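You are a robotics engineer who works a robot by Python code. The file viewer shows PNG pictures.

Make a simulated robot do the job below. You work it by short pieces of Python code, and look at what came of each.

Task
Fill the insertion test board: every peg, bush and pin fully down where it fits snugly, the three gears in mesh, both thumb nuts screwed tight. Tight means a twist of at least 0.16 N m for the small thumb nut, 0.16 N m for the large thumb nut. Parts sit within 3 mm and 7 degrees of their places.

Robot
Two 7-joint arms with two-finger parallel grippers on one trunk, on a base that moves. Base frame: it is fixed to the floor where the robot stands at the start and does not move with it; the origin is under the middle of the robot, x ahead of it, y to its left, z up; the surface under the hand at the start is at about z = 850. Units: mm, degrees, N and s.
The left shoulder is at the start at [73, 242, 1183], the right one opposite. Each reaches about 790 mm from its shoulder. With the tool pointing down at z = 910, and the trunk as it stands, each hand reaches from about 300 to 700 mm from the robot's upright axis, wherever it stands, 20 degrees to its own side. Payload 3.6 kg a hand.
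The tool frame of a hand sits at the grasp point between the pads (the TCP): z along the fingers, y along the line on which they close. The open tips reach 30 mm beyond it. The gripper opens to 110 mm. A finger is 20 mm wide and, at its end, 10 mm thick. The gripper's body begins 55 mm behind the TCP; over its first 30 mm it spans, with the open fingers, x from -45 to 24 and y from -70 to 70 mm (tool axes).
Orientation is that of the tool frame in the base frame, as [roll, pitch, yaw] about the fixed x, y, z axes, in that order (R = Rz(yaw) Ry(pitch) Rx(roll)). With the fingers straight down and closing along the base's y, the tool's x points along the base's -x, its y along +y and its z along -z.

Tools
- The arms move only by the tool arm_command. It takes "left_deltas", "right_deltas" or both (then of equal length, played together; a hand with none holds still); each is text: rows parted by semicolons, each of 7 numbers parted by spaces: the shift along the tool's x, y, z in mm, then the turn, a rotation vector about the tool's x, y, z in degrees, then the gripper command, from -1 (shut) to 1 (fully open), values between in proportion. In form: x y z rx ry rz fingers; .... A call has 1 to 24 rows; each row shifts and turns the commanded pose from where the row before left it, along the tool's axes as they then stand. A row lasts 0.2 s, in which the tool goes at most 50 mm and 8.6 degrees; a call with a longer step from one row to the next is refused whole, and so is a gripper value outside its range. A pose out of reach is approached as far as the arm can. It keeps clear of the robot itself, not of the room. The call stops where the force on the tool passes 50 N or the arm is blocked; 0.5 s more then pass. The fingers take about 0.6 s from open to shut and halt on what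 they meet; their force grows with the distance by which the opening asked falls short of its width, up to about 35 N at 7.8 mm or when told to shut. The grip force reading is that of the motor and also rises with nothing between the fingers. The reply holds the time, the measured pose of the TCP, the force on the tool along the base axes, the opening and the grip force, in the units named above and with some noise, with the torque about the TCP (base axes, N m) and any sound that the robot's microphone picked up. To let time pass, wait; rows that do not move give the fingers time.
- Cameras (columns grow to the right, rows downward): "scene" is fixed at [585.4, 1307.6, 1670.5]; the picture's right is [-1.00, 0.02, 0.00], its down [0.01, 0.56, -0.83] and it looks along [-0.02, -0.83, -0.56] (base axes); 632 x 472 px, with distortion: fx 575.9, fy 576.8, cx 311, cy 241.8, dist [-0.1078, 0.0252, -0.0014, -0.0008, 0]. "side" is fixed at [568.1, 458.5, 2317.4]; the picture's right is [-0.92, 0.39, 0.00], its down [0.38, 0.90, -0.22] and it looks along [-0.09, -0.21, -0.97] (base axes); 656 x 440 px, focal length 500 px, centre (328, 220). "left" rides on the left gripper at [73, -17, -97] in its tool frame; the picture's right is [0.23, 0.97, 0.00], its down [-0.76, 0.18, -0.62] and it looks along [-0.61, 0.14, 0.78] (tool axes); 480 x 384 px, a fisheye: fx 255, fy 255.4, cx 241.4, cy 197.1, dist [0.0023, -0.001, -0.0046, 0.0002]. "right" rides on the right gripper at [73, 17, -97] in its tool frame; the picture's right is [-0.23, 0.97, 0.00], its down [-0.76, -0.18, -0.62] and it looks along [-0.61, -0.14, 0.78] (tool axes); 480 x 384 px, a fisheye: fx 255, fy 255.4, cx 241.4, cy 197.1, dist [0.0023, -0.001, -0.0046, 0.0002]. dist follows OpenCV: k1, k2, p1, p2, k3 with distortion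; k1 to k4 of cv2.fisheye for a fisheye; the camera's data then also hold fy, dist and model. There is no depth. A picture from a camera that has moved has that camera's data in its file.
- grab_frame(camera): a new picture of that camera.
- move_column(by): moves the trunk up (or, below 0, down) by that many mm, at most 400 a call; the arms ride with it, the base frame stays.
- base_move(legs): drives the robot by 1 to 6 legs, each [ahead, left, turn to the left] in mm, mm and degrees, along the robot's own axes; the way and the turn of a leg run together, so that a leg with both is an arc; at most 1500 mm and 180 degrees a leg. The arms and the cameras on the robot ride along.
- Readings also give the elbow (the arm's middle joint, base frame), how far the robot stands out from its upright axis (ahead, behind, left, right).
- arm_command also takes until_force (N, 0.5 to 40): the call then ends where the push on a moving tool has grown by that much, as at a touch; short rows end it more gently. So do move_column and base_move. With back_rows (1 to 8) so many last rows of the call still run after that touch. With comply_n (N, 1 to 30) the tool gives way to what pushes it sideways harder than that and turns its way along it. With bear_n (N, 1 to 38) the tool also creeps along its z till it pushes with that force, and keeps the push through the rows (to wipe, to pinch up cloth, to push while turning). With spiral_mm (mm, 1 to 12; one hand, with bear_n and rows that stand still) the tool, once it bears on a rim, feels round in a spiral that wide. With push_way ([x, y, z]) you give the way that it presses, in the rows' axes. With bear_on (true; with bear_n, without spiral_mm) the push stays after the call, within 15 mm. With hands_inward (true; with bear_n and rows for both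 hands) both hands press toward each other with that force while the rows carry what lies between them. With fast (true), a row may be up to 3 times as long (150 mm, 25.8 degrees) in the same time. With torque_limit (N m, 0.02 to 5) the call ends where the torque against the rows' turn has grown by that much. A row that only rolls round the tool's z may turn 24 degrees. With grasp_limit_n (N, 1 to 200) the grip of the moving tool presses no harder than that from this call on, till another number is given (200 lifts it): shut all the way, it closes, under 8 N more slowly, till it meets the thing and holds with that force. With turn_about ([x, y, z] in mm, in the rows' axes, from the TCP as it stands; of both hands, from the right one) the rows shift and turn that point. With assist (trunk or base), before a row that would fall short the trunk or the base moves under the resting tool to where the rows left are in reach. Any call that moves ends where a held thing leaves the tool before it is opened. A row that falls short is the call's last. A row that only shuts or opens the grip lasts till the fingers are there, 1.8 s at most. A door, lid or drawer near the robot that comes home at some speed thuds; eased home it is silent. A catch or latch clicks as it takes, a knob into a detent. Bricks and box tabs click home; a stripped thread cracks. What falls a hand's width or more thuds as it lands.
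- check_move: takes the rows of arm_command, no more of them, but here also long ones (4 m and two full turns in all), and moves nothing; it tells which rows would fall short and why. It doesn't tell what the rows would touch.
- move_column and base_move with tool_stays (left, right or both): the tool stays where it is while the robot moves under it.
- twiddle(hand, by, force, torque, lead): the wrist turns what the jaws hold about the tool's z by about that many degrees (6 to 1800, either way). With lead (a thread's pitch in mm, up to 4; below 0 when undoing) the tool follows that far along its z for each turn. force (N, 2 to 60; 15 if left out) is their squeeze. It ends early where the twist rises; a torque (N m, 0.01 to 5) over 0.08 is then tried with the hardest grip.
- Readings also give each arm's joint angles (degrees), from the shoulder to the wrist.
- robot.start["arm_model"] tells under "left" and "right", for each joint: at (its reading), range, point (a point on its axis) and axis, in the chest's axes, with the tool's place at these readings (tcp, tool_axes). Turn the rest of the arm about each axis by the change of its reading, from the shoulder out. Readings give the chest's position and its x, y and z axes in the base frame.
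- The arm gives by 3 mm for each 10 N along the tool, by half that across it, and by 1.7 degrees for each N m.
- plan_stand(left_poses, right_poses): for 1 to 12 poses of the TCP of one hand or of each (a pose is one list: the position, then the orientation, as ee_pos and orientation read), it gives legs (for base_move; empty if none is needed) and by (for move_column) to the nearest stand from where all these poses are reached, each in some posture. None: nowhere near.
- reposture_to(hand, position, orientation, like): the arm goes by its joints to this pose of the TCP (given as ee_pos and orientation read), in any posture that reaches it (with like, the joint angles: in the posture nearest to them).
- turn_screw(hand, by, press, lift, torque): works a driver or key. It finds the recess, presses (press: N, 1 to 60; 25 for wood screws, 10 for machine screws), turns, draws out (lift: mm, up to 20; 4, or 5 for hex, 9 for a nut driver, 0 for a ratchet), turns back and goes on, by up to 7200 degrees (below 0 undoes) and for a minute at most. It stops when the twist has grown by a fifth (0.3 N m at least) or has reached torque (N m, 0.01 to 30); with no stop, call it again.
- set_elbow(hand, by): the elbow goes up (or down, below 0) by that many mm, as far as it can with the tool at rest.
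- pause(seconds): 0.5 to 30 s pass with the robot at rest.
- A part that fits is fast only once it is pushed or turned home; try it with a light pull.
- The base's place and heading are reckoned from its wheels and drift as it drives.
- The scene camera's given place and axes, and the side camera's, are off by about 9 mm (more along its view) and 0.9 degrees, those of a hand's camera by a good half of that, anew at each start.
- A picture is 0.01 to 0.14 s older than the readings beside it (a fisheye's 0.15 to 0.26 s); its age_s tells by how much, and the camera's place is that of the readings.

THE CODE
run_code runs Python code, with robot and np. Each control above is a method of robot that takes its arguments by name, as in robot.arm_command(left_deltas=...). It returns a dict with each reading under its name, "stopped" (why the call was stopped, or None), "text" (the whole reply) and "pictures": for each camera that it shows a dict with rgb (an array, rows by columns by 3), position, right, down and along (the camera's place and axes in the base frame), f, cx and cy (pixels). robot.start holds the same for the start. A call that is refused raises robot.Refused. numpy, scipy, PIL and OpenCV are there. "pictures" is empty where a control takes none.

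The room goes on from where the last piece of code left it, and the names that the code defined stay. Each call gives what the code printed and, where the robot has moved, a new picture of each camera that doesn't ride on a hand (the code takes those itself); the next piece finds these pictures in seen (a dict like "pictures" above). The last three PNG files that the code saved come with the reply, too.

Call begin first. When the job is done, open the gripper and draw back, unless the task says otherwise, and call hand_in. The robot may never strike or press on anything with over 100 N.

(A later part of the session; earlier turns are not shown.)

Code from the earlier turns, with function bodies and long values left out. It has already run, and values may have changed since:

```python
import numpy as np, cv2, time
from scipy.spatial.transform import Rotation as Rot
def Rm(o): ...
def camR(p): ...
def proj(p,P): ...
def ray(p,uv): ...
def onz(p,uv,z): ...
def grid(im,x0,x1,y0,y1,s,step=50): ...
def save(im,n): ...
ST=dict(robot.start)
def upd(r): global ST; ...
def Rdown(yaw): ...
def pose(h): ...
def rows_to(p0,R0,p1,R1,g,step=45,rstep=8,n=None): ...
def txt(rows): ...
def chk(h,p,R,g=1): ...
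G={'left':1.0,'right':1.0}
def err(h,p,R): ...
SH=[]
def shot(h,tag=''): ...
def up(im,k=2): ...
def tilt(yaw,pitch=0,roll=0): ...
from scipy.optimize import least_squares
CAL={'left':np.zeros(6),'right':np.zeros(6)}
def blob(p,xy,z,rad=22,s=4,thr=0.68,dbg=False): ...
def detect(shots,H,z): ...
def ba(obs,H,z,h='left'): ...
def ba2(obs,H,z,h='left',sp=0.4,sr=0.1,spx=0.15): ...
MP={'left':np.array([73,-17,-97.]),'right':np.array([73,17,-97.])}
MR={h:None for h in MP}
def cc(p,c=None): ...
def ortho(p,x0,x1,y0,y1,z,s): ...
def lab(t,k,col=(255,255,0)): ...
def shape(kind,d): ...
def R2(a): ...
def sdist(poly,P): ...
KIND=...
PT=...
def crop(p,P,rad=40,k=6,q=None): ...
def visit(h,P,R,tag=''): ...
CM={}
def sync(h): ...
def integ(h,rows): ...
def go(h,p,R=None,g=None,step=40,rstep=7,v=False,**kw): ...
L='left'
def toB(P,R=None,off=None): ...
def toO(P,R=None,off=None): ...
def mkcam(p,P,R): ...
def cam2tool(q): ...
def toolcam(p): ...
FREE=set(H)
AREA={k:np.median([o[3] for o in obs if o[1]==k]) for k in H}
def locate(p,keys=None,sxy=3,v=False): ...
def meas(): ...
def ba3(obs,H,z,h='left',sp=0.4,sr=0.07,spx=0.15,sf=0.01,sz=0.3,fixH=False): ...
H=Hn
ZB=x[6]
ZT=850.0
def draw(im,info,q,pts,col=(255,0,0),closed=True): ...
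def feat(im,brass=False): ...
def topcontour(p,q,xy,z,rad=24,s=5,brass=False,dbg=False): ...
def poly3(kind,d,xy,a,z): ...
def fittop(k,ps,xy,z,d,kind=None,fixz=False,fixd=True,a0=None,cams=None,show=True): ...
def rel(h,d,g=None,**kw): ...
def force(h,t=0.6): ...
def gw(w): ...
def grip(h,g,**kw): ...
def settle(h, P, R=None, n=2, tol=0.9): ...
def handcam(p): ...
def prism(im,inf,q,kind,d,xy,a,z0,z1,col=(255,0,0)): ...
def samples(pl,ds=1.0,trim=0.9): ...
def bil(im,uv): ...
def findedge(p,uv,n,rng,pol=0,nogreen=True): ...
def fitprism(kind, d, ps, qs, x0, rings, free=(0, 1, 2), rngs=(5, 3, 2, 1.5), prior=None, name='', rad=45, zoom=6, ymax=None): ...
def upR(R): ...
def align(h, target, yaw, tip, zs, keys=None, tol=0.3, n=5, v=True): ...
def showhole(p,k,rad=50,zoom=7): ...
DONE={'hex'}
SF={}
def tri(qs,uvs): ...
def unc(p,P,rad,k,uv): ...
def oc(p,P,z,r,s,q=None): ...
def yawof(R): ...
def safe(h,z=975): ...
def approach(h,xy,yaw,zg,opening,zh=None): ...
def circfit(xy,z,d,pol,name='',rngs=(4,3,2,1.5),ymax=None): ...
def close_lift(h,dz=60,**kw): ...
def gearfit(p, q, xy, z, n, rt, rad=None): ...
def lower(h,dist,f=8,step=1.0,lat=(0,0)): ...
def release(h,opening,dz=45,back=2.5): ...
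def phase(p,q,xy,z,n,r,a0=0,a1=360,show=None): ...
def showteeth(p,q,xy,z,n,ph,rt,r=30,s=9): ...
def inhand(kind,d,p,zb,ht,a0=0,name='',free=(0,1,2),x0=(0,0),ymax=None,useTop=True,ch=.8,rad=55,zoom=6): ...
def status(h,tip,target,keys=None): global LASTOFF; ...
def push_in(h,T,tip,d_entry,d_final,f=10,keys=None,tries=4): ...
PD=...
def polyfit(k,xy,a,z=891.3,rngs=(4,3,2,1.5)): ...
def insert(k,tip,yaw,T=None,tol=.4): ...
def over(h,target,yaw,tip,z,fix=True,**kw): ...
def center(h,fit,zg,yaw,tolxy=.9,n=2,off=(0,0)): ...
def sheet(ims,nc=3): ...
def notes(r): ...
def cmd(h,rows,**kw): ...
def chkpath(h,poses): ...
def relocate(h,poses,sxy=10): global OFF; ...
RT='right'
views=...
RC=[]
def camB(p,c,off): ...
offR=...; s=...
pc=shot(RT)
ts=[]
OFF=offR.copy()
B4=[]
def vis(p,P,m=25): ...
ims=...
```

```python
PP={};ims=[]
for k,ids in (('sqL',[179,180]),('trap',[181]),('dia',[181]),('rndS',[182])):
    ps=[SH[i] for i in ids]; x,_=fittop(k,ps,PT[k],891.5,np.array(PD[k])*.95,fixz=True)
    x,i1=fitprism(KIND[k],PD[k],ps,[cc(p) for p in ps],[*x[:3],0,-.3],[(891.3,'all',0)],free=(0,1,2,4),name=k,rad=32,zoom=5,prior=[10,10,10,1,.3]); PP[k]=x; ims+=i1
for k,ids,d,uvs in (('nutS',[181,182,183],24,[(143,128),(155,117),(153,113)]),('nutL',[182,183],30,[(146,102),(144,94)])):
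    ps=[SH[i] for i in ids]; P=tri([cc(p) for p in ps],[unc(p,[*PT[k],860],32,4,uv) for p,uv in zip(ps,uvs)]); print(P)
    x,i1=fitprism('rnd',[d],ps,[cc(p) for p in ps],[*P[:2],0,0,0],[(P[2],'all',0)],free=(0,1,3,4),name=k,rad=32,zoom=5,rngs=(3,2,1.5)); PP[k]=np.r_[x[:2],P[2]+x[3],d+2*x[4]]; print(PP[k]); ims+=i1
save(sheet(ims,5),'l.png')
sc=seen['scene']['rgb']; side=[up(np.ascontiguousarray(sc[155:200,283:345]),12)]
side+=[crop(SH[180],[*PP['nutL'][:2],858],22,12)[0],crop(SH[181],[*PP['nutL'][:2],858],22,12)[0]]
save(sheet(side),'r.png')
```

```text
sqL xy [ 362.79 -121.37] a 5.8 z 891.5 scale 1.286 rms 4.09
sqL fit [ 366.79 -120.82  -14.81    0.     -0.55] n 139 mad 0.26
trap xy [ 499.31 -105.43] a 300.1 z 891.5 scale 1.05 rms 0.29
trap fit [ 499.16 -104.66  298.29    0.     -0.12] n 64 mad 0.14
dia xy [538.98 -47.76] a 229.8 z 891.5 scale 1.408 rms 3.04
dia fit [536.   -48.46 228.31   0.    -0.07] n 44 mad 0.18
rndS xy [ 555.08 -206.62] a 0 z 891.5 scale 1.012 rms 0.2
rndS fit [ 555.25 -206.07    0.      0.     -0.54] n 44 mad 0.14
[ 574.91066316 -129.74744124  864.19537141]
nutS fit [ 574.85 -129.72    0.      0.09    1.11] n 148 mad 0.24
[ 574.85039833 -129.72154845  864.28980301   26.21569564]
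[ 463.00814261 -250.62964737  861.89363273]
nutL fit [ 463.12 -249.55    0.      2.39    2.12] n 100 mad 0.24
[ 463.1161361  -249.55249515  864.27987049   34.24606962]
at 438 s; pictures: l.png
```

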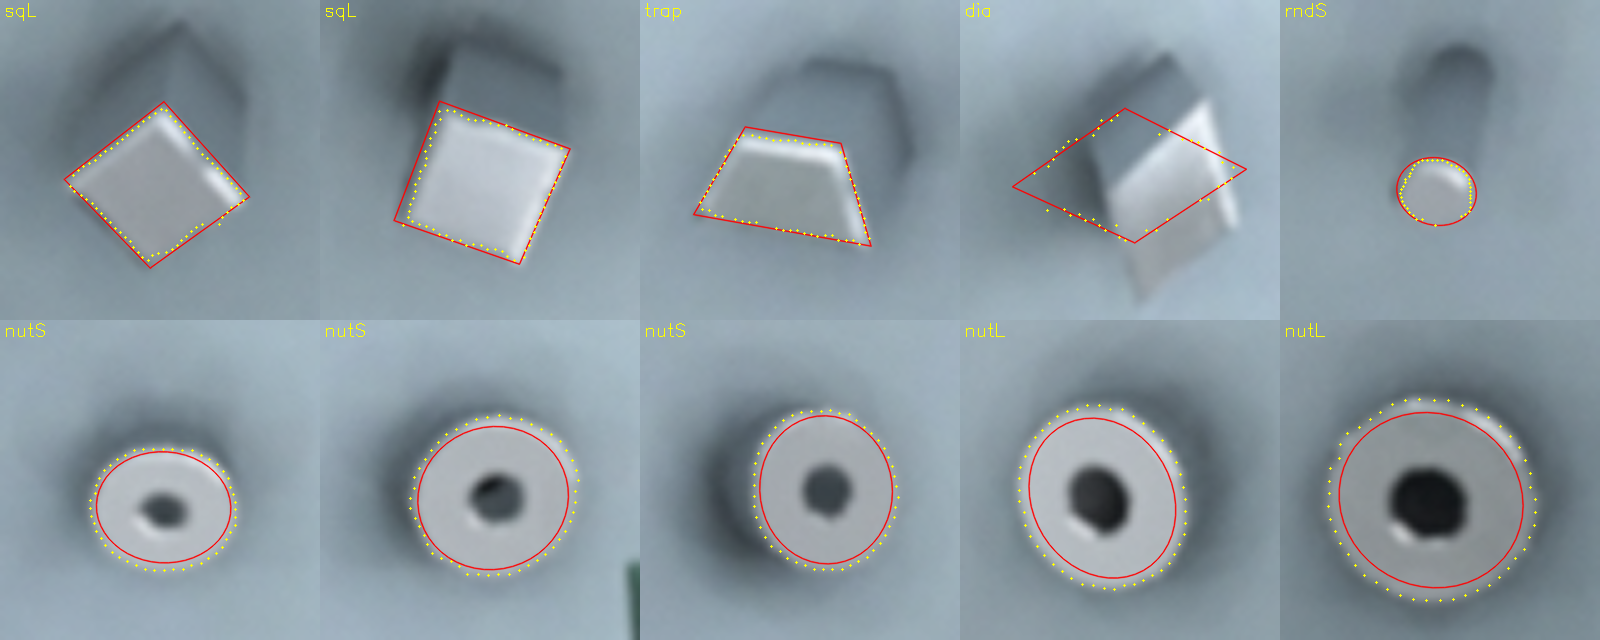

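```python
p=SH[181]; q=cc(p); xb=PP['dia']
c=onz(q,[unc(p,[xb[0],xb[1],891.3-8],32,5,uv) for uv in [(245,100),(278,228),(177,303),(148,195)]],891.3)[:,:2]; print(c,np.linalg.norm(c[0]-c[2]),np.linalg.norm(c[1]-c[3]))
d=c[2]-c[0]; a0=np.degrees(np.arctan2(d[1],d[0]))
x,i1=fitprism('dia',PD['dia'],[p],[q],[*c.mean(0),a0,0,-.3],[(891.3,'all',0)],free=(0,1,2,4),name='dia',rad=32,zoom=6,rngs=(3,2,1.5),prior=[10,10,10,1,.3]); PP['dia']=x
save(sheet([i1[0]]+[cv2.resize(s_,None,fx=.7,fy=.7) for s_ in side],2),'l.png')
```

```text
[[535.69541772 -34.58253276]
 [551.12792343 -43.59923948]
 [549.08319911 -60.34689108]
 [535.78429743 -52.19741893]] 29.035062422150403 17.588506142355353
dia fit [542.93 -47.78 -62.25   0.    -0.01] n 66 mad 0.23
at 438 s; pictures: l.png
```

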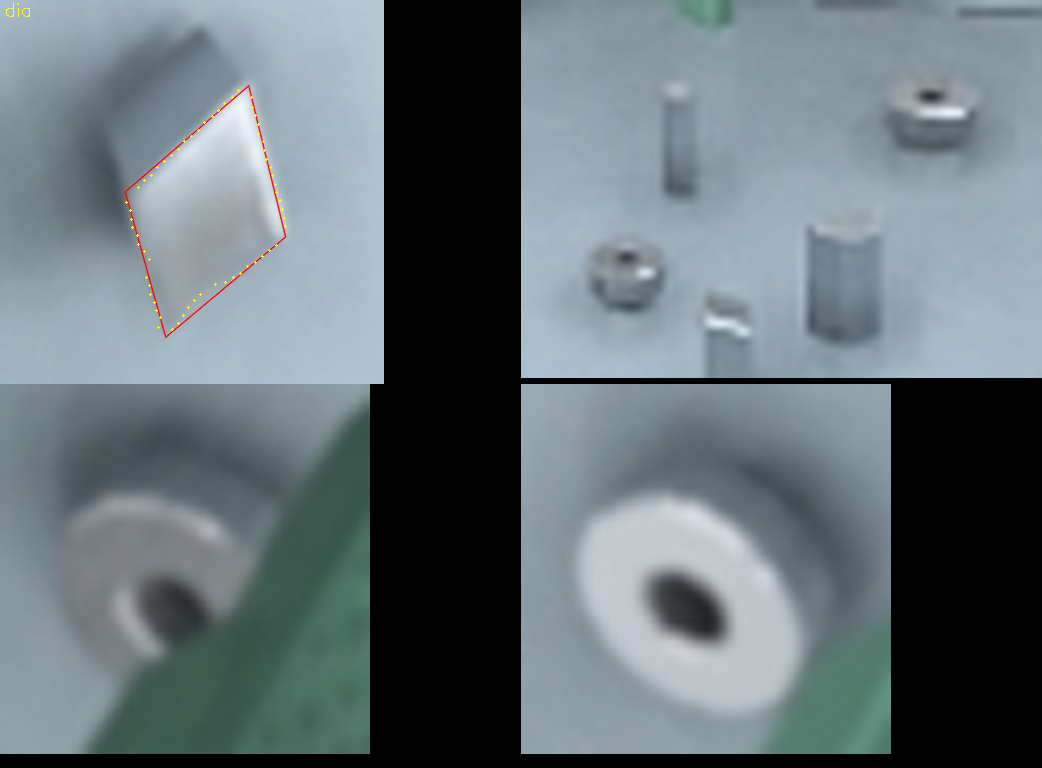

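```python
p=SH[178]; q=cc(p); gm=onz(q,[unc(p,[*PT['gearM'],860],32,4,(149,145))],875.3)[0]; print(gm)
for n in (17,18,19): print(n,phase(p,q,gm,860,n,[16.5,17.2]))
safe(RT,980); go(RT,[360,-100,980],tilt(-15)); 
print(chkpath(RT,[([*gm[:2],960],tilt(-10)),([*gm[:2],893],tilt(-10))]))
pa=approach(RT,gm,-10,894,44)
p,ims,xy=center(RT,circfit(gm,875.3,8,1,'gearM'),894,-10)
phM0=phase(p,cc(p),xy,860,18,[16.5,17.2]); print(phM0)
save(sheet([ims[0],showteeth(p,cc(p),xy,860,18,phM0[0],20,r=25,s=10)],2),'l.png')
```

```text
[261.90465549 -58.39128988 875.3       ]
17 (np.float64(6.464325583416087), np.float64(6.291103984247214))
18 (np.float64(1.3344771615827786), np.float64(23.252648729070227))
19 (np.float64(7.765524063830283), np.float64(6.587265494088973))
every row is in reach
gearM fit [262.62 -58.87   0.     0.    -0.07] n 51 mad 0.13
 centre [  0.41   0.26 -51.62]
gearM fit [263.27 -57.87   0.     0.     0.24] n 51 mad 0.25
 centre [ 1.47  0.56 -1.29]
gearM fit [262.8  -57.54   0.     0.    -0.03] n 51 mad 0.14
 centre [-0.78  0.97  1.67]
(np.float64(1.685259954463155), np.float64(12.034657700836071))
at 448 s; pictures: scene, side, l.png
```

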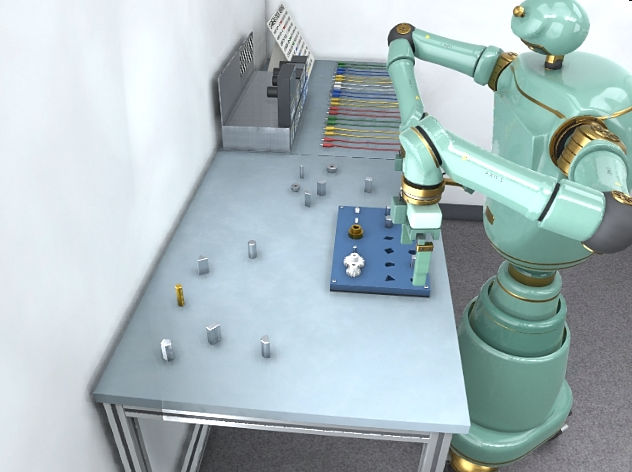

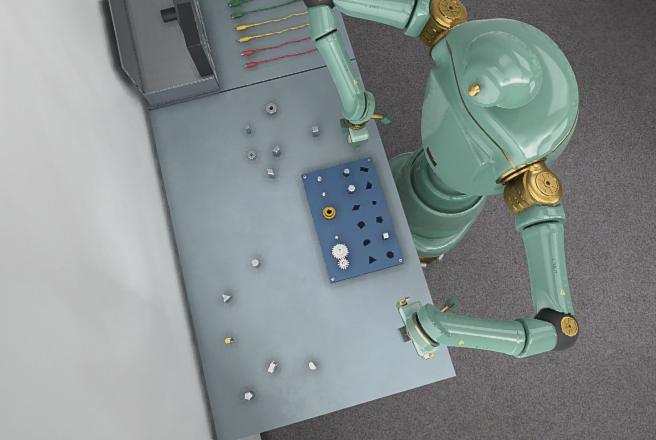

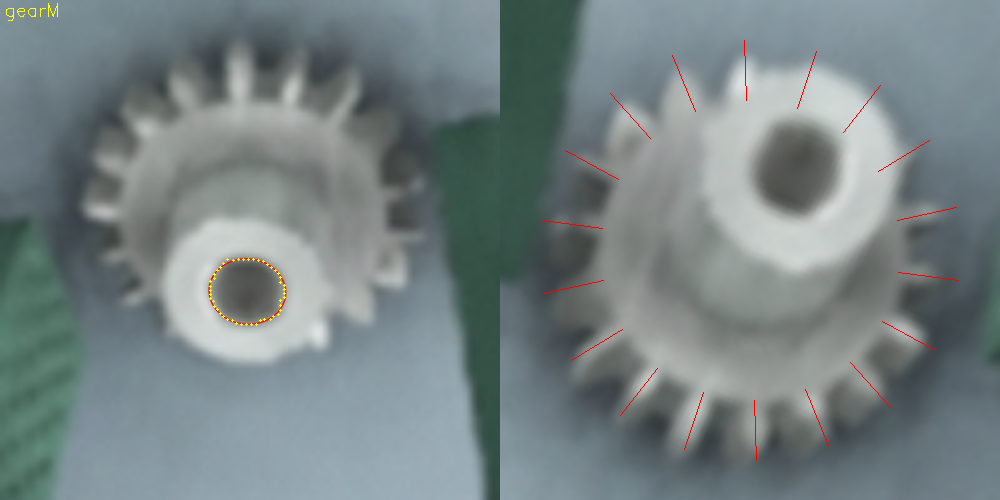

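```python
rel(RT,[-.3,.5,1]); zg,p4=close_lift(RT); zb=ZT-zg; qh=handcam(p4)
x,i1=fitprism('rnd',[8],[p4],[qh],[0,0,0,0,0],[(zb+25.3,'all',1)],free=(0,1,4),name='hub',rad=60,zoom=5,rngs=(4,3,2,1.5)); cM=x[:2].copy()
tip=np.array([cM[0],cM[1],zb]); T=SF['s1']; yaw=-2.2
safe(RT,985); print(chkpath(RT,[([400,100,985],tilt(yaw)),([*T[:2],975],tilt(yaw)),([*T[:2],915],tilt(yaw))]))
go(RT,[400,100,985],tilt(yaw)); over(RT,T,yaw,tip,935); over(RT,T+np.r_[-0,-0,0,0],yaw,tip,905,step=12)
p=shot(RT); q=locate(p,v=True)[2]; qh=handcam(p)
print('L',phase(p,q,SF['s2'],ZB+10,22,[20.5,21.2],100,250))
for z_,rr in ((10,[16.5,17.2]),(5,[18.5,19.2])): print(z_,phase(p,qh,cM,zb+z_,18,rr,125,235))
save(sheet([i1[0],showteeth(p,qh,cM,zb+10,18,11.5,20,r=25,s=11),showteeth(p,q,SF['s2'],ZB+10,22,3.3,24)]),'l.png')
```

```text
gap 17.1 grip 35.2 F [ 0.38 -0.1   1.1 ] zg 893.5
gap 17.1
hub fit [-0.33  1.01  0.    0.    0.3 ] n 40 mad 0.21
every row is in reach
locate ['dia'] corr [-0.17 -0.14  0.   -0.    0.   -0.  ] res 0.0
L (np.float64(2.9261640203996504), np.float64(30.091599671341587))
10 (np.float64(9.495169132097153), np.float64(11.337948795030275))
5 (np.float64(-7.910311399773267), np.float64(28.29191210689212))
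at 460 s; pictures: scene, side, l.png
```

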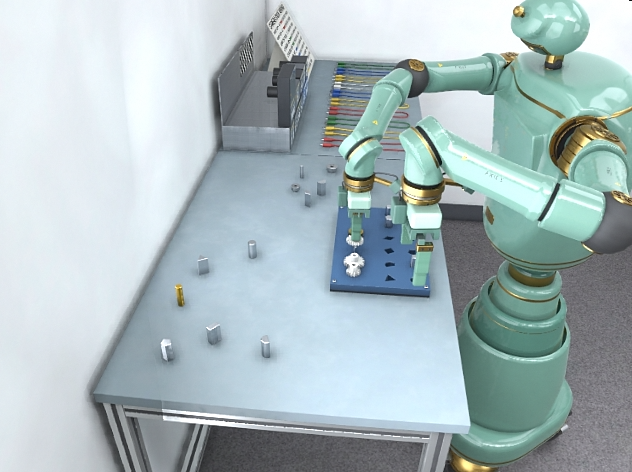

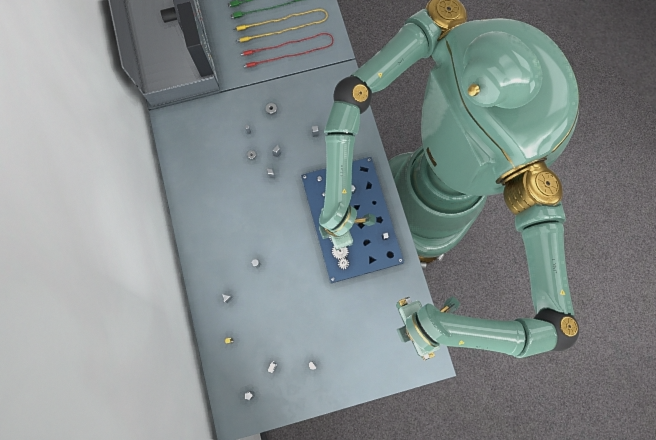

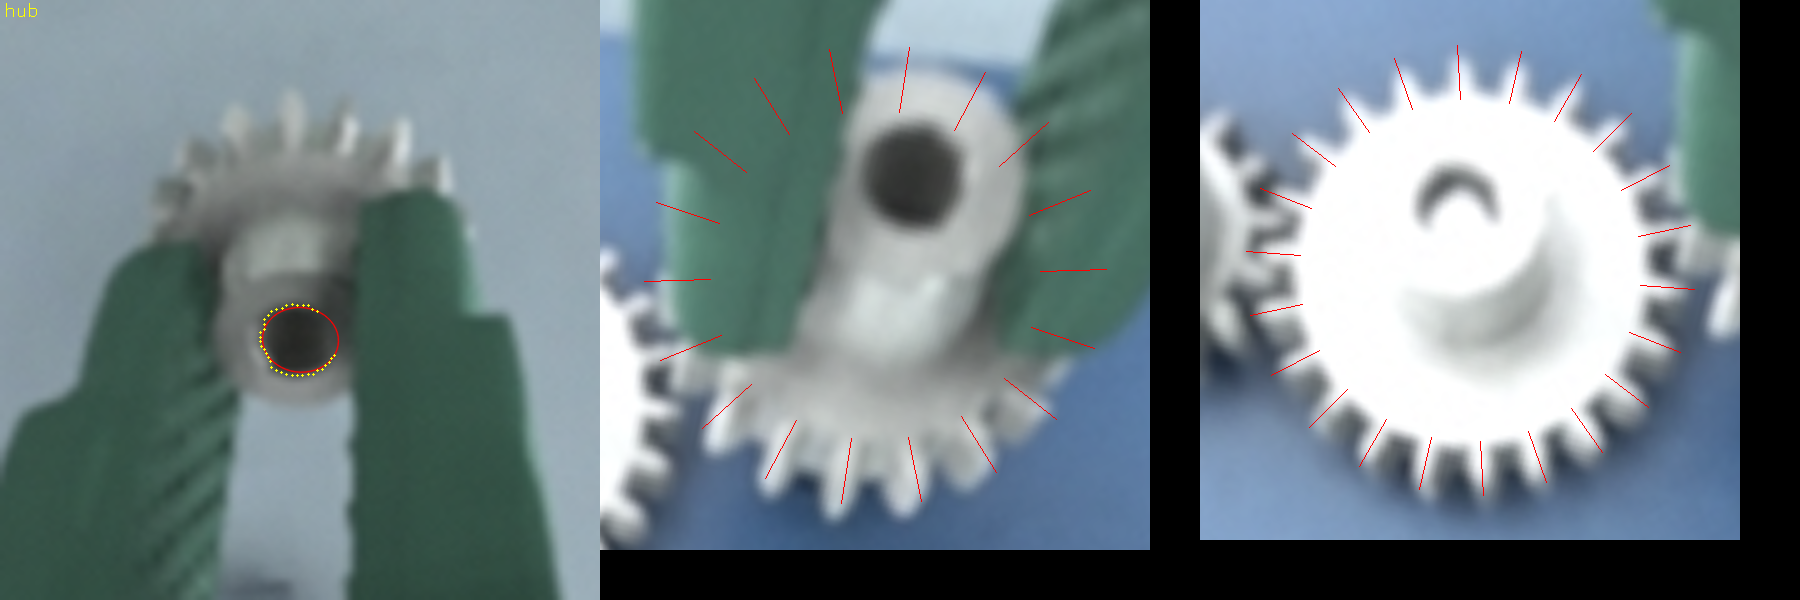

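```python
x,i1=fitprism('rnd',[8],[p],[qh],[0,0,0,0,0],[(zb+25.3,'all',1)],free=(0,1,4),name='hub',rad=60,zoom=5,rngs=(4,3,2,1.5))
tip=np.array([x[0],x[1],zb]); yaw=-22.2
over(RT,T,yaw,tip,905)
pa,tp,tR,e=align(RT,T,yaw,tip,894.5,tol=.4,n=3)
ok,p=push_in(RT,T,tip,-20,0,f=8); print(ok)
save(up(pa['rgb']),'r.png'); save(np.hstack([crop(q_,[*T[:2],895],70,5,q_['q_b'])[0] for q_ in (pa,p)]),'l.png')
```

```text
hub fit [-0.25  0.71  0.    0.    0.06] n 51 mad 0.16
 align 4 [ -0.36  -0.51 -10.49] [-0.26 -0.01  0.02]
 align 3 [ 0.62  0.4  -0.02] [-0.23  0.04 -0.06]
 align 3 [-0.45  0.03  0.14] [-0.31  0.1  -0.  ]
 align 3 [-0.02  0.12  0.07] [0.33 0.01 0.03]
depth -22.5 off [-0.1   0.04] F [-0.21  0.39 -0.61] M [0.01, 0.04, -0.02] gap 17.1 n 3
depth -14.4 off [-0.96  0.62] F [-0.06  0.1  -0.19] M [-0.01, -0.02, -0.01] gap 17.1 n 2
STOPPED: stopped in row 19 (right hand): the force on the tool changed by as much as
depth -0.7 off [-0.65  0.66] F [-1.2  -0.79  1.57] M [-0.07, 0.04, -0.02] gap 17.1 n 2
True
at 474 s; pictures: scene, side, r.png, l.png
```

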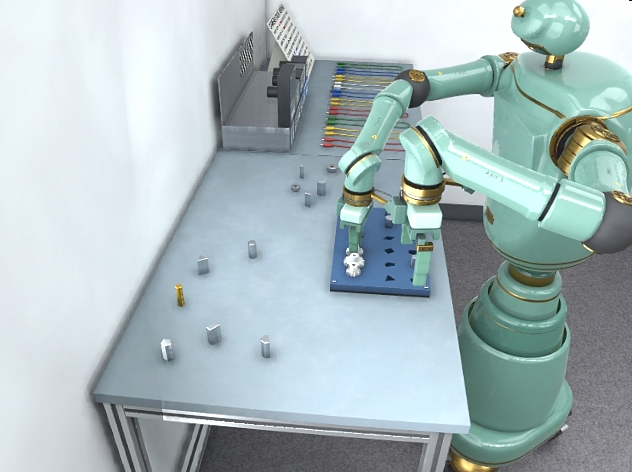

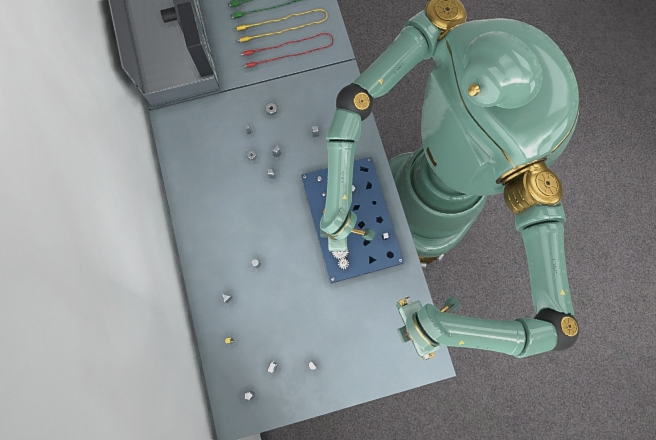

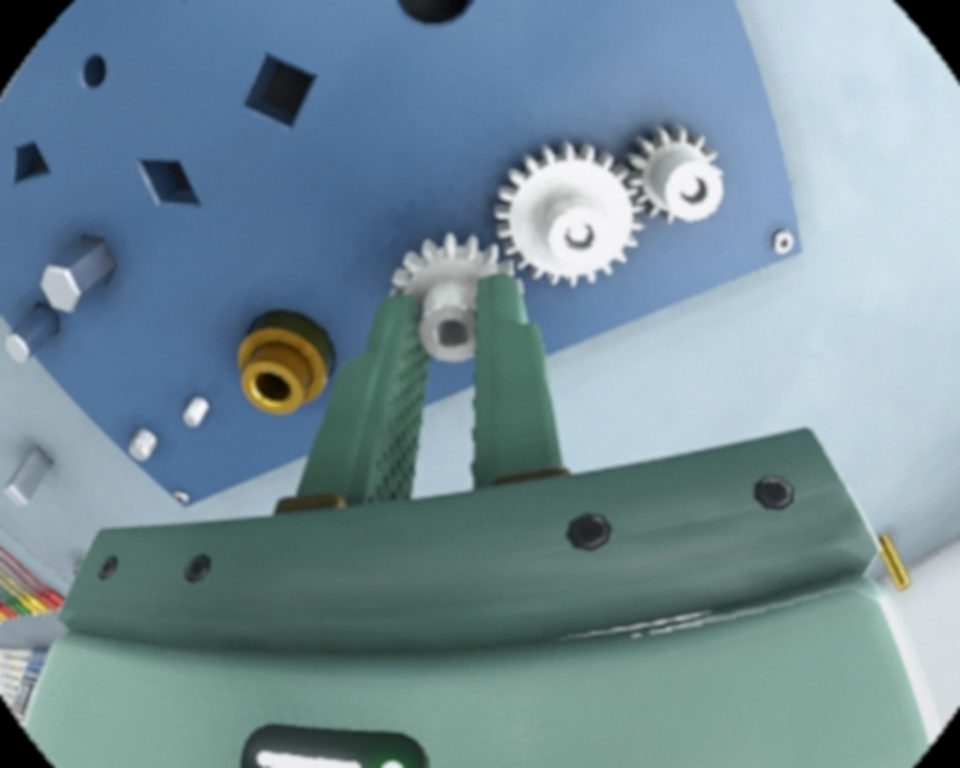

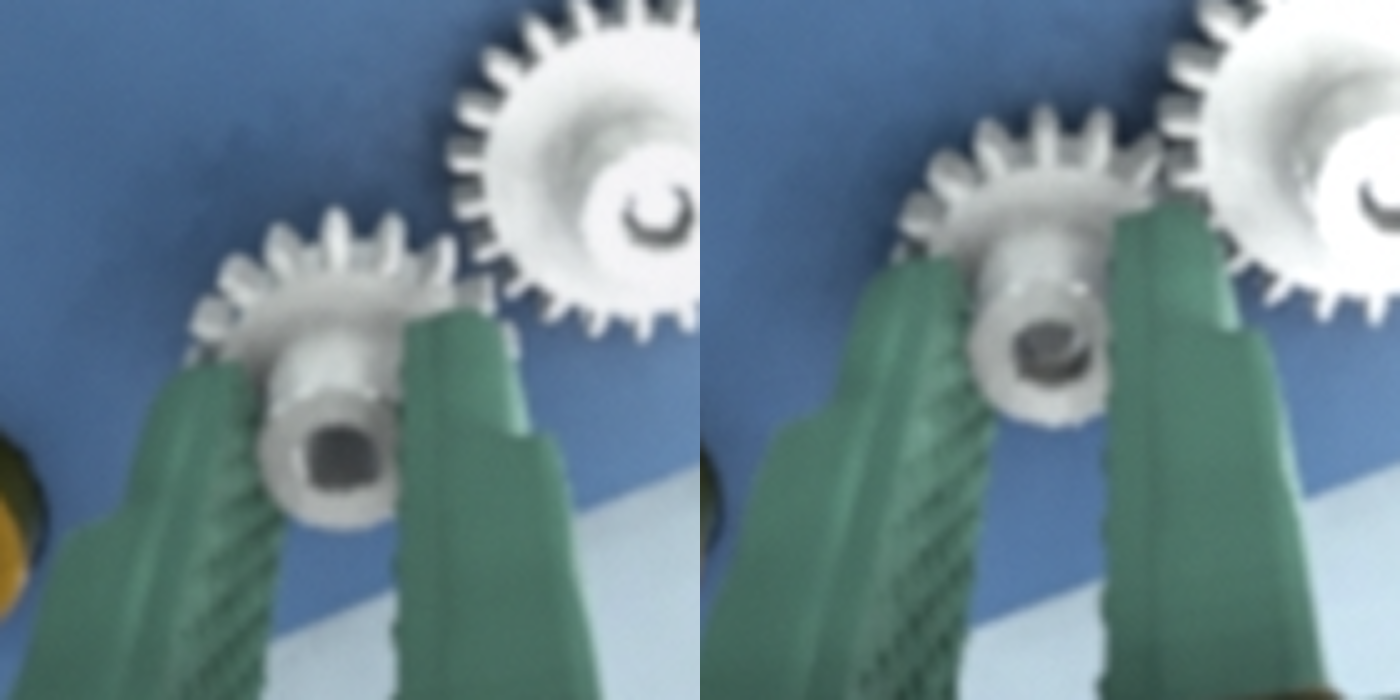

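```python
release(RT,26,dz=40,back=0); DONE.add('gearM')
go(RT,CM[RT][0]+[10,10,0],g=gw(100)); p=shot(RT); q=locate(p,v=True)[2]
save(ortho(q,410,480,180,315,ZB+10,9),'l.png')
safe(RT,980); go(RT,[480,0,980],tilt(-20)); nS=PP['nutS']
print(chkpath(RT,[([*nS[:2],950],tilt(-30)),([*nS[:2],883],tilt(-30))]))
pa=approach(RT,nS,-30,883.5,46)
p,ims,xy=center(RT,circfit(nS,863.7,26,0,'nutS'),883.5,-30)
save(ims[0],'r.png')
```

```text
locate ['dia', 'sqL', 'trap'] corr [-1.29  0.07 -0.24  0.06 -0.03 -0.01] res 0.08
every row is in reach
nutS fit [ 573.93 -129.2     0.      0.      0.16] n 51 mad 0.22
 centre [ -1.19   0.63 -61.39]
nutS fit [ 574.73 -129.83    0.      0.      0.39] n 51 mad 0.13
 centre [ 0.52 -1.   -1.81]
nutS fit [ 574.09 -130.46    0.      0.      0.3 ] n 51 mad 0.16
 centre [-0.69  0.24  0.69]
at 489 s; pictures: scene, side, l.png, r.png
```

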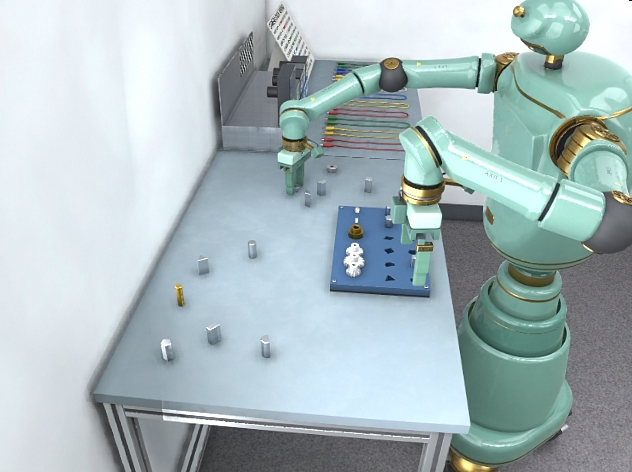

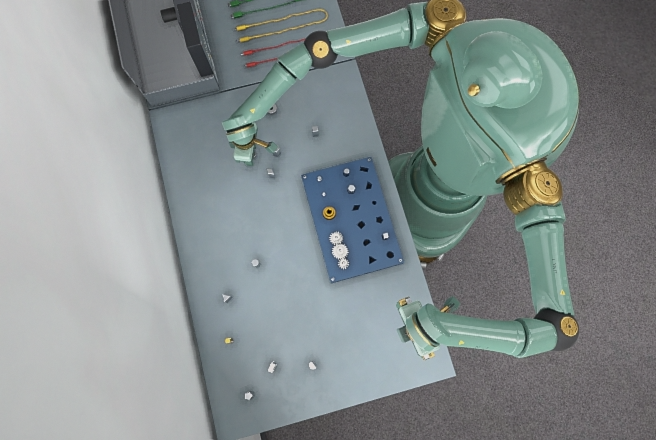

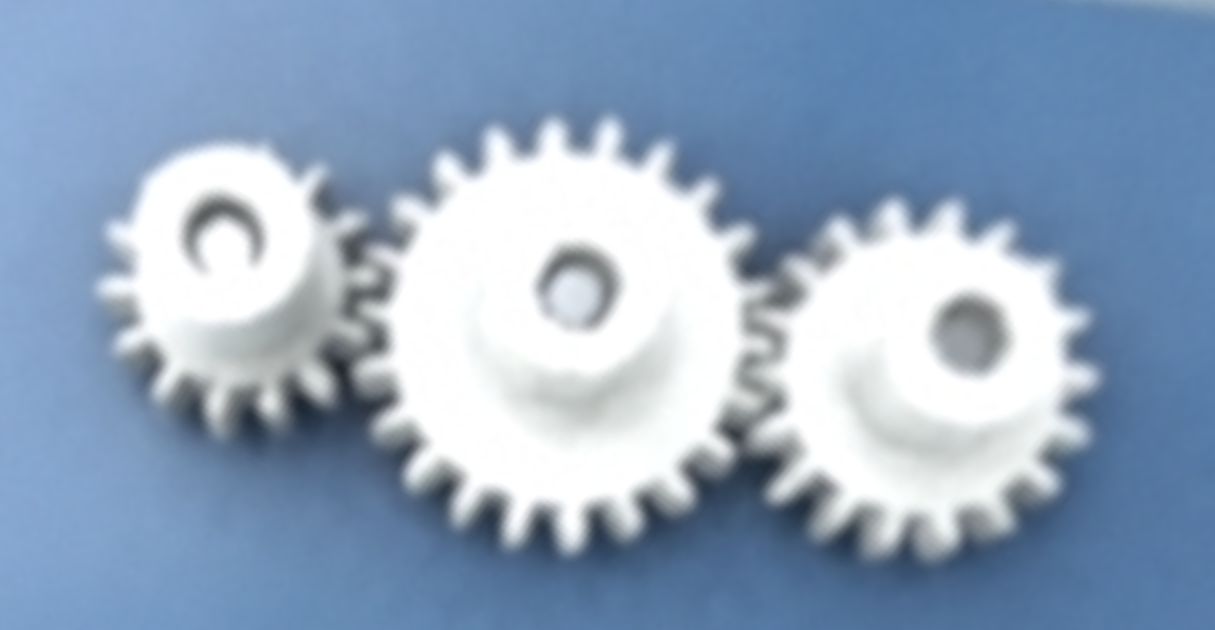

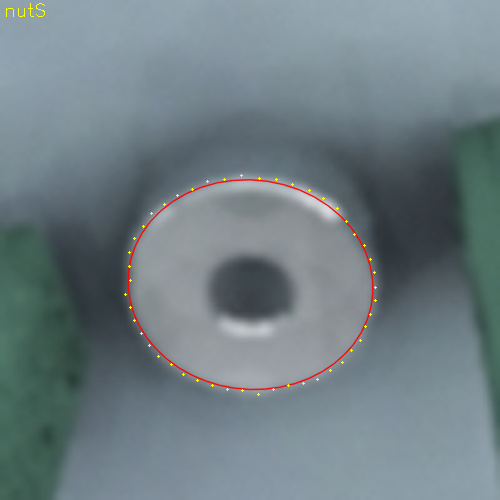

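```python
rel(RT,[-.4,.1,.3]); zg,p4=close_lift(RT,dz=80); zb=ZT-zg
x,ims=inhand('rnd',[26],p4,zb,14,name='nutS',free=(0,1,4),rad=55,zoom=6); save(ims[0],'r.png')
tip=np.array([x[0],x[1],zb]); T=SF['stS']; yaw=20
print(chkpath(RT,[([450,0,965],tilt(0)),([*T[:2],950],tilt(yaw)),([*T[:2],905],tilt(yaw))]))
go(RT,[450,0,965],tilt(0)); over(RT,T,yaw,tip,920); over(RT,T,yaw,tip,895,step=12)
pa,tp,tR,e=align(RT,T,yaw,tip,886.5,tol=.35,n=4); print(ST['right_joint angles'],ST.get("right joints allow a turn about the tool's z of"))
save(up(pa['rgb']),'l.png')
```

```text
gap 24.5 grip 35.0 F [-0.24 -0.04 -0.3 ] zg 882.47
gap 24.5
nutS fit [ 0.34 -0.55  0.    0.   -0.4 ] n 46 mad 0.15
every row is in reach
 align 2 [-1.89  0.72 -7.86] [0.16 0.04 0.45]
 align 2 [-0.11 -0.59  0.13] [ 0.07 -0.09 -0.31]
 align 2 [ 0.32  0.52 -0.78] [ 0.14 -0.12  0.24]
 align 2 [ 0.38  0.4  -0.66] [ 0.14 -0.12  0.21]
 align 2 [ 0.34  0.41 -0.68] [ 0.14 -0.12  0.2 ]
[107.5, 9.9, -117.0, 87.2, -100.5, 77.3, -149.1] [350.0, -20.0]
at 502 s; pictures: scene, side, r.png, l.png
```

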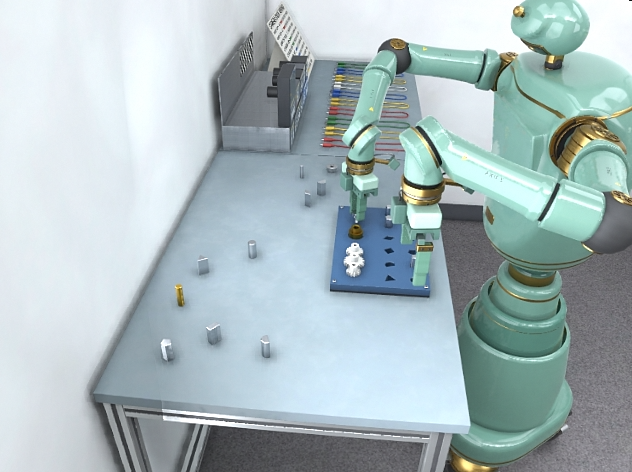

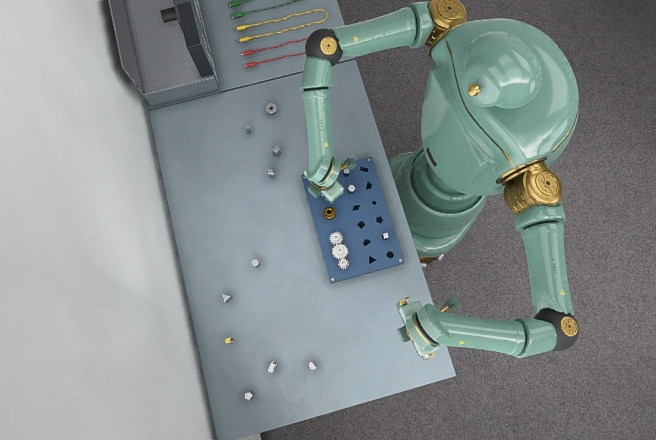

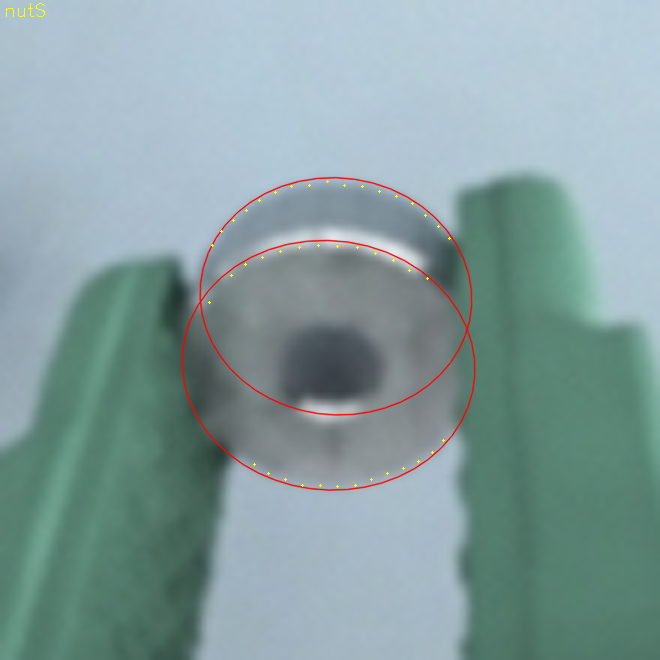

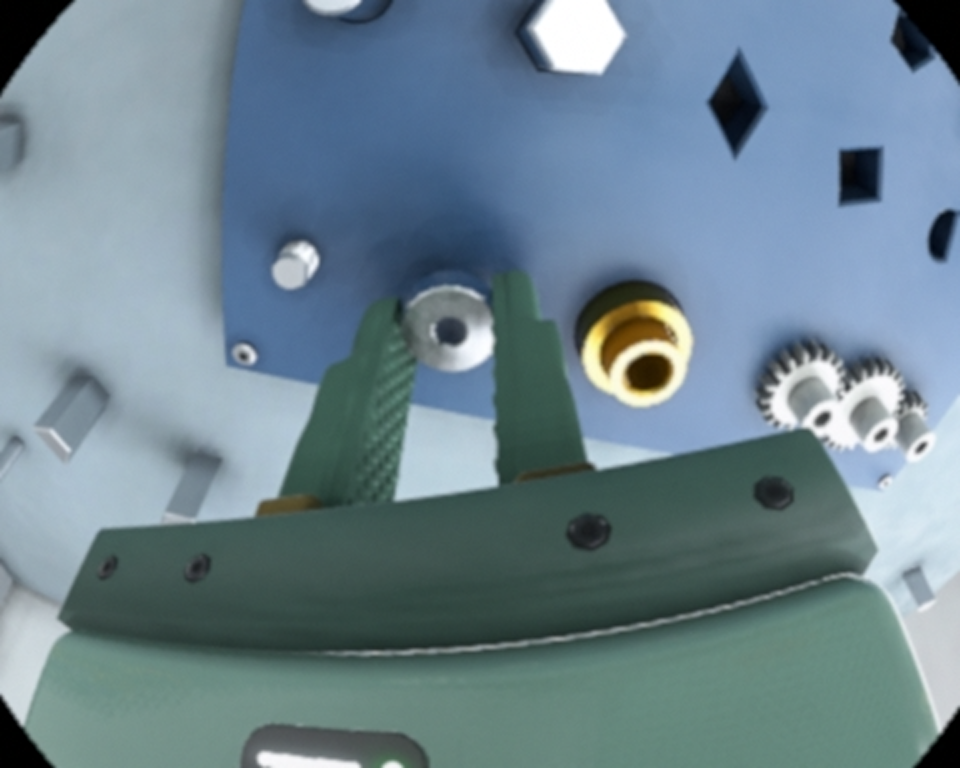

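```python
tip=np.array([.3,0,zb])
r=lower(RT,10,5,step=.7,lat=(.3,0)); d,F,p=status(RT,tip,T)
r=lower(RT,6,7,step=.5); d,F,p=status(RT,tip,T)
save(crop(p,[*T[:2],890],60,7,p['q_b'])[0],'l.png')
```

```text
STOPPED: stopped in row 12 (right hand): the force on the tool changed by as much as
depth -7.3 off [1.17 0.28] F [ 3.3  -0.98 -1.17] M [0.0, -0.07, 0.03] gap 24.6 n 2
STOPPED: stopped in row 7 (right hand): the force on the tool changed by as much as 
depth -7.2 off [1.18 0.31] F [ 3.04 -0.88 -0.92] M [0.02, -0.07, 0.0] gap 24.5 n 2
at 509 s; pictures: scene, side, l.png
```

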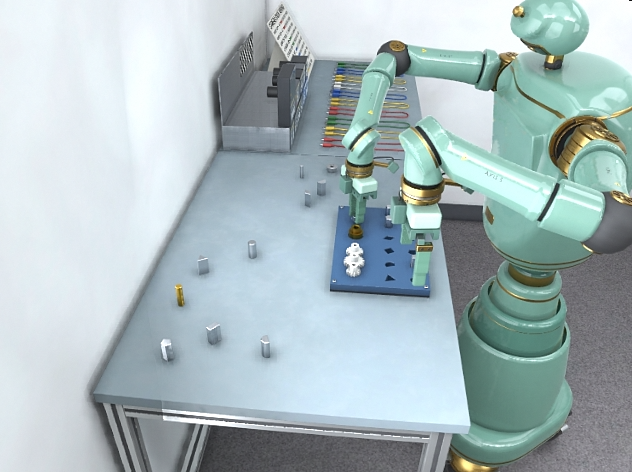

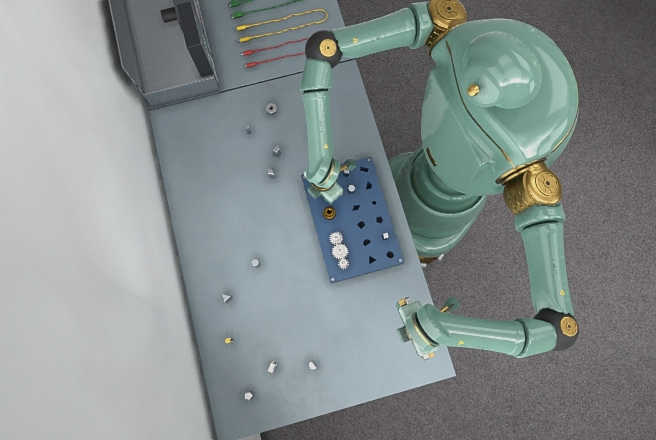

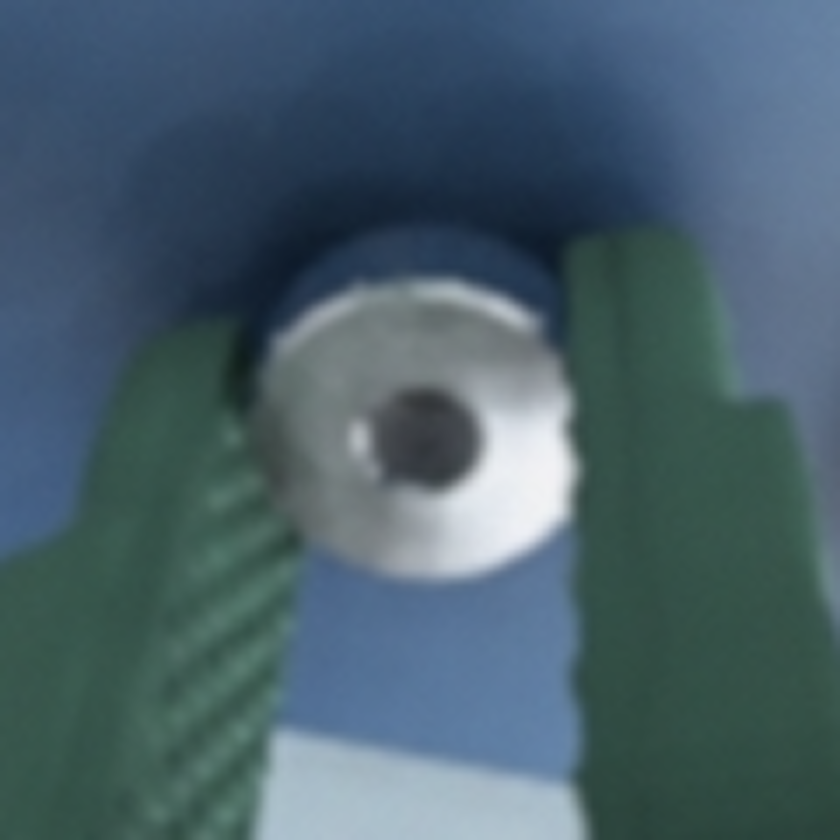

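```python
rel(RT,[.45,-.15,0]); print(force(RT))
def zread(h):
    p=shot(h); return cam2tool(cc(p))[0].round(2)
for i in range(3):
    r=cmd(RT,[[0,0,0,0,0,10,-1]]*9,bear_n=4,torque_limit=0.15); F=force(RT)
    print(zread(RT),round(yawof(pose(RT)[1]),1),'F',F,'M',ST['right_moment'],ST['right_joint angles'][6])
    if r['stopped'] and 'torque' in r['stopped']: print(r['text']); break
print(r['text'])
```

```text
[ 4.13 -0.6  -1.33]
[420.97  75.58 911.15] -69.9 F [ 1.33 -5.05  1.88] M [-0.27, 0.05, 0.01] -60.1
[419.94  75.45 910.53] -159.7 F [-2.16 -3.09  4.75] M [-0.13, 0.07, 0.04] 27.6
[419.54  76.6  911.17] 110.1 F [-0.25 -0.75  3.81] M [-0.05, 0.0, 0.03] 113.2
clock: 518.8
left_ee_pos: [377.7, 520.4, 1100.9]
left_orientation: [-179.9, 0.0, -180.0]
left_force: [1.0, 0.3, -0.3]
left_moment: [-0.03, -0.01, -0.02]
left_finger_gap: 109.4
left_finger_force: 0.2
left_joint angles: [115.2, 72.4, -91.7, 101.0, 144.5, -129.3, 75.9]
left_elbow: [120.7, 631.6, 1224.1]
right_ee_pos: [419.7, 76.5, 911.2]
right_orientation: [180.0, -0.1, -69.8]
right_force: [0.1, -0.2, 3.0]
right_moment: [-0.02, -0.01, 0.03]
right_finger_gap: 24.6
right_finger_force: 35.0
right_joint angles: [91.0, 14.1, -96.1, 86.6, -126.6, 98.2, 113.2]
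right_elbow: [310.2, -187.6, 1146.9]
right joints allow a turn about the tool's z of: [80.0, -290.0]
trunk travel left (down, up): [-304.0, 459.0]
robot x, y, heading: [-68.3, 103.3, 0.1]
stands out: [549.0, 304.0, 594.0, 352.0]
chest position: [-16.8, 101.9, 1190.8]
chest axes: [[0.9895, 0.0017, -0.1443], [-0.0018, 1.0, -0.0001], [0.1443, 0.0003, 0.9895]]
at 520 s; pictures: scene, side
```

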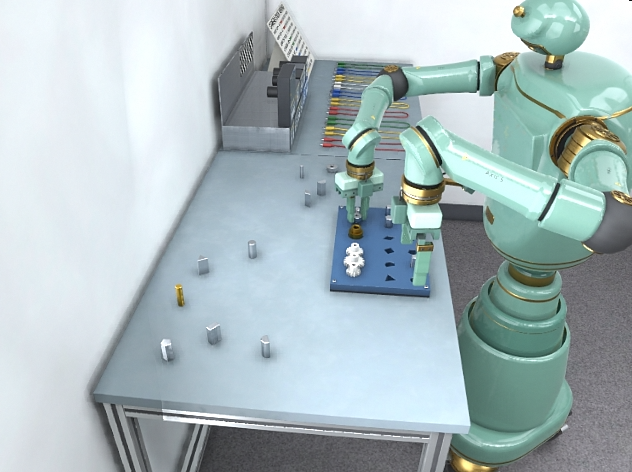

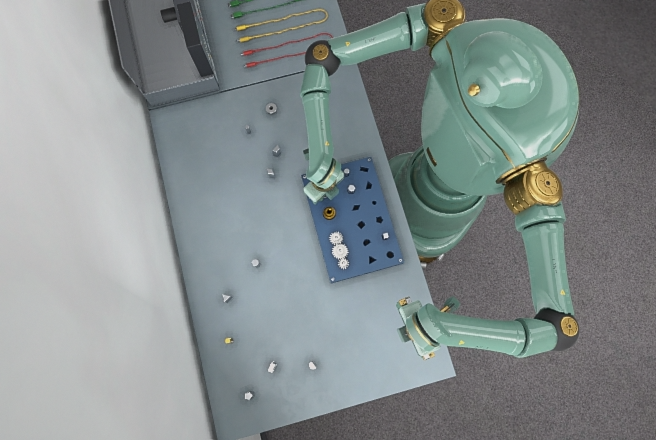

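```python
for i in range(3):
    rel(RT,[0,0,1.0]); print(force(RT),zread(RT))
rel(RT,[0,0,-2]); print(force(RT),zread(RT))
```

```text
[-0.59 -0.72  1.44] [419.55  76.62 911.19]
[-1.38 -0.26 -1.63] [419.55  76.63 911.2 ]
[-1.67  2.12 -4.35] [419.59  76.57 911.28]
[ 0.61  2.05 -1.91] [419.54  76.5  910.99]
at 526 s; pictures: scene, side
```

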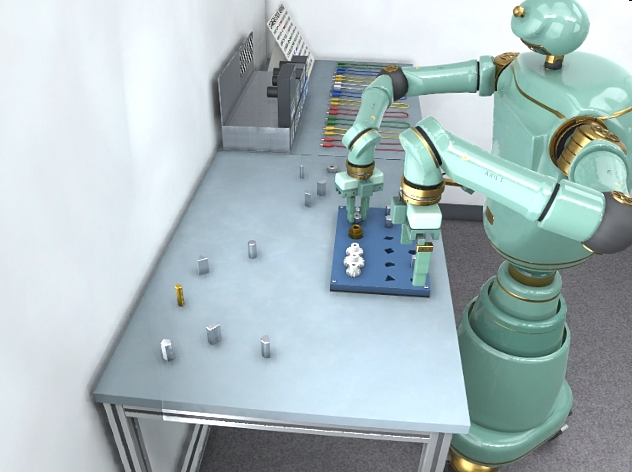

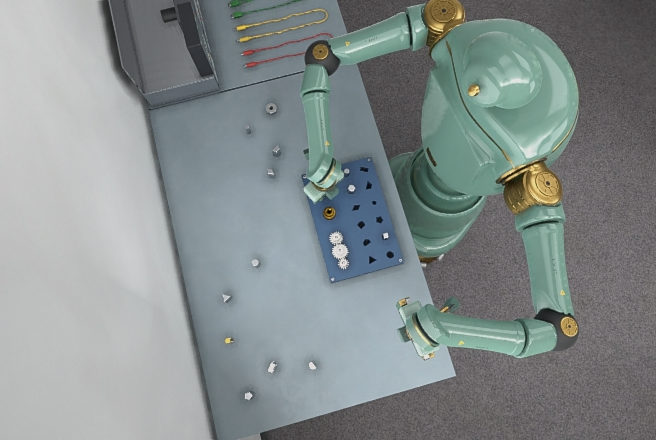

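```python
grip(RT,gw(34))
cmd(RT,[[0,0,0,0,0,-20,gw(34)]]*12); sync(RT)
pN=settle(RT,[420.35,76.0,911.5],tilt(-10),n=2,tol=.5)
def nutz(h,T,d,z0,name=''):
    p=shot(h); tp,tR,q,n=locate(p)
    x,ims=fitprism('rnd',[d],[p],[q],[*T[:2],0,0,0],[(z0,'all',0)],free=(3,4),name=name,rad=55,zoom=6,rngs=(4,3,2,1.5),prior=[1,1,1,10,.3],ymax=None)
    print('nut top',round(z0+x[3],2),'tcp',tp.round(2),'n',n); return z0+x[3],ims[0]
z1,i1=nutz(RT,T,26,892)
r=upd(robot.twiddle(hand=RT,by=720,force=15,torque=0.25,lead=1.25)); print(r['stopped'],notes(r),r['right_ee_pos'],r['right_orientation'],r['right_finger_gap'],r['clock'])
sync(RT); G[RT]=gw(ST['right_finger_gap'])
z2,i2=nutz(RT,T,26,z1-2.5)
save(sheet([i1,i2],2),'l.png')
```

```text
no holes seen
 fit [420.49  75.82   0.    -0.58   0.28] n 49 mad 0.26
nut top 891.42 tcp [419.85  75.68 911.7 ] n 0
None ['fingers rolled: 720.0', 'strokes: 5'] [420.2, 76.5, 909.5] [179.6, -0.7, -10.3] 39.1 569.8
no holes seen
 fit [420.49  75.82   0.     0.58   0.1 ] n 50 mad 0.24
nut top 889.51 tcp [420.44  75.29 909.29] n 0
at 571 s; pictures: scene, side, l.png
```

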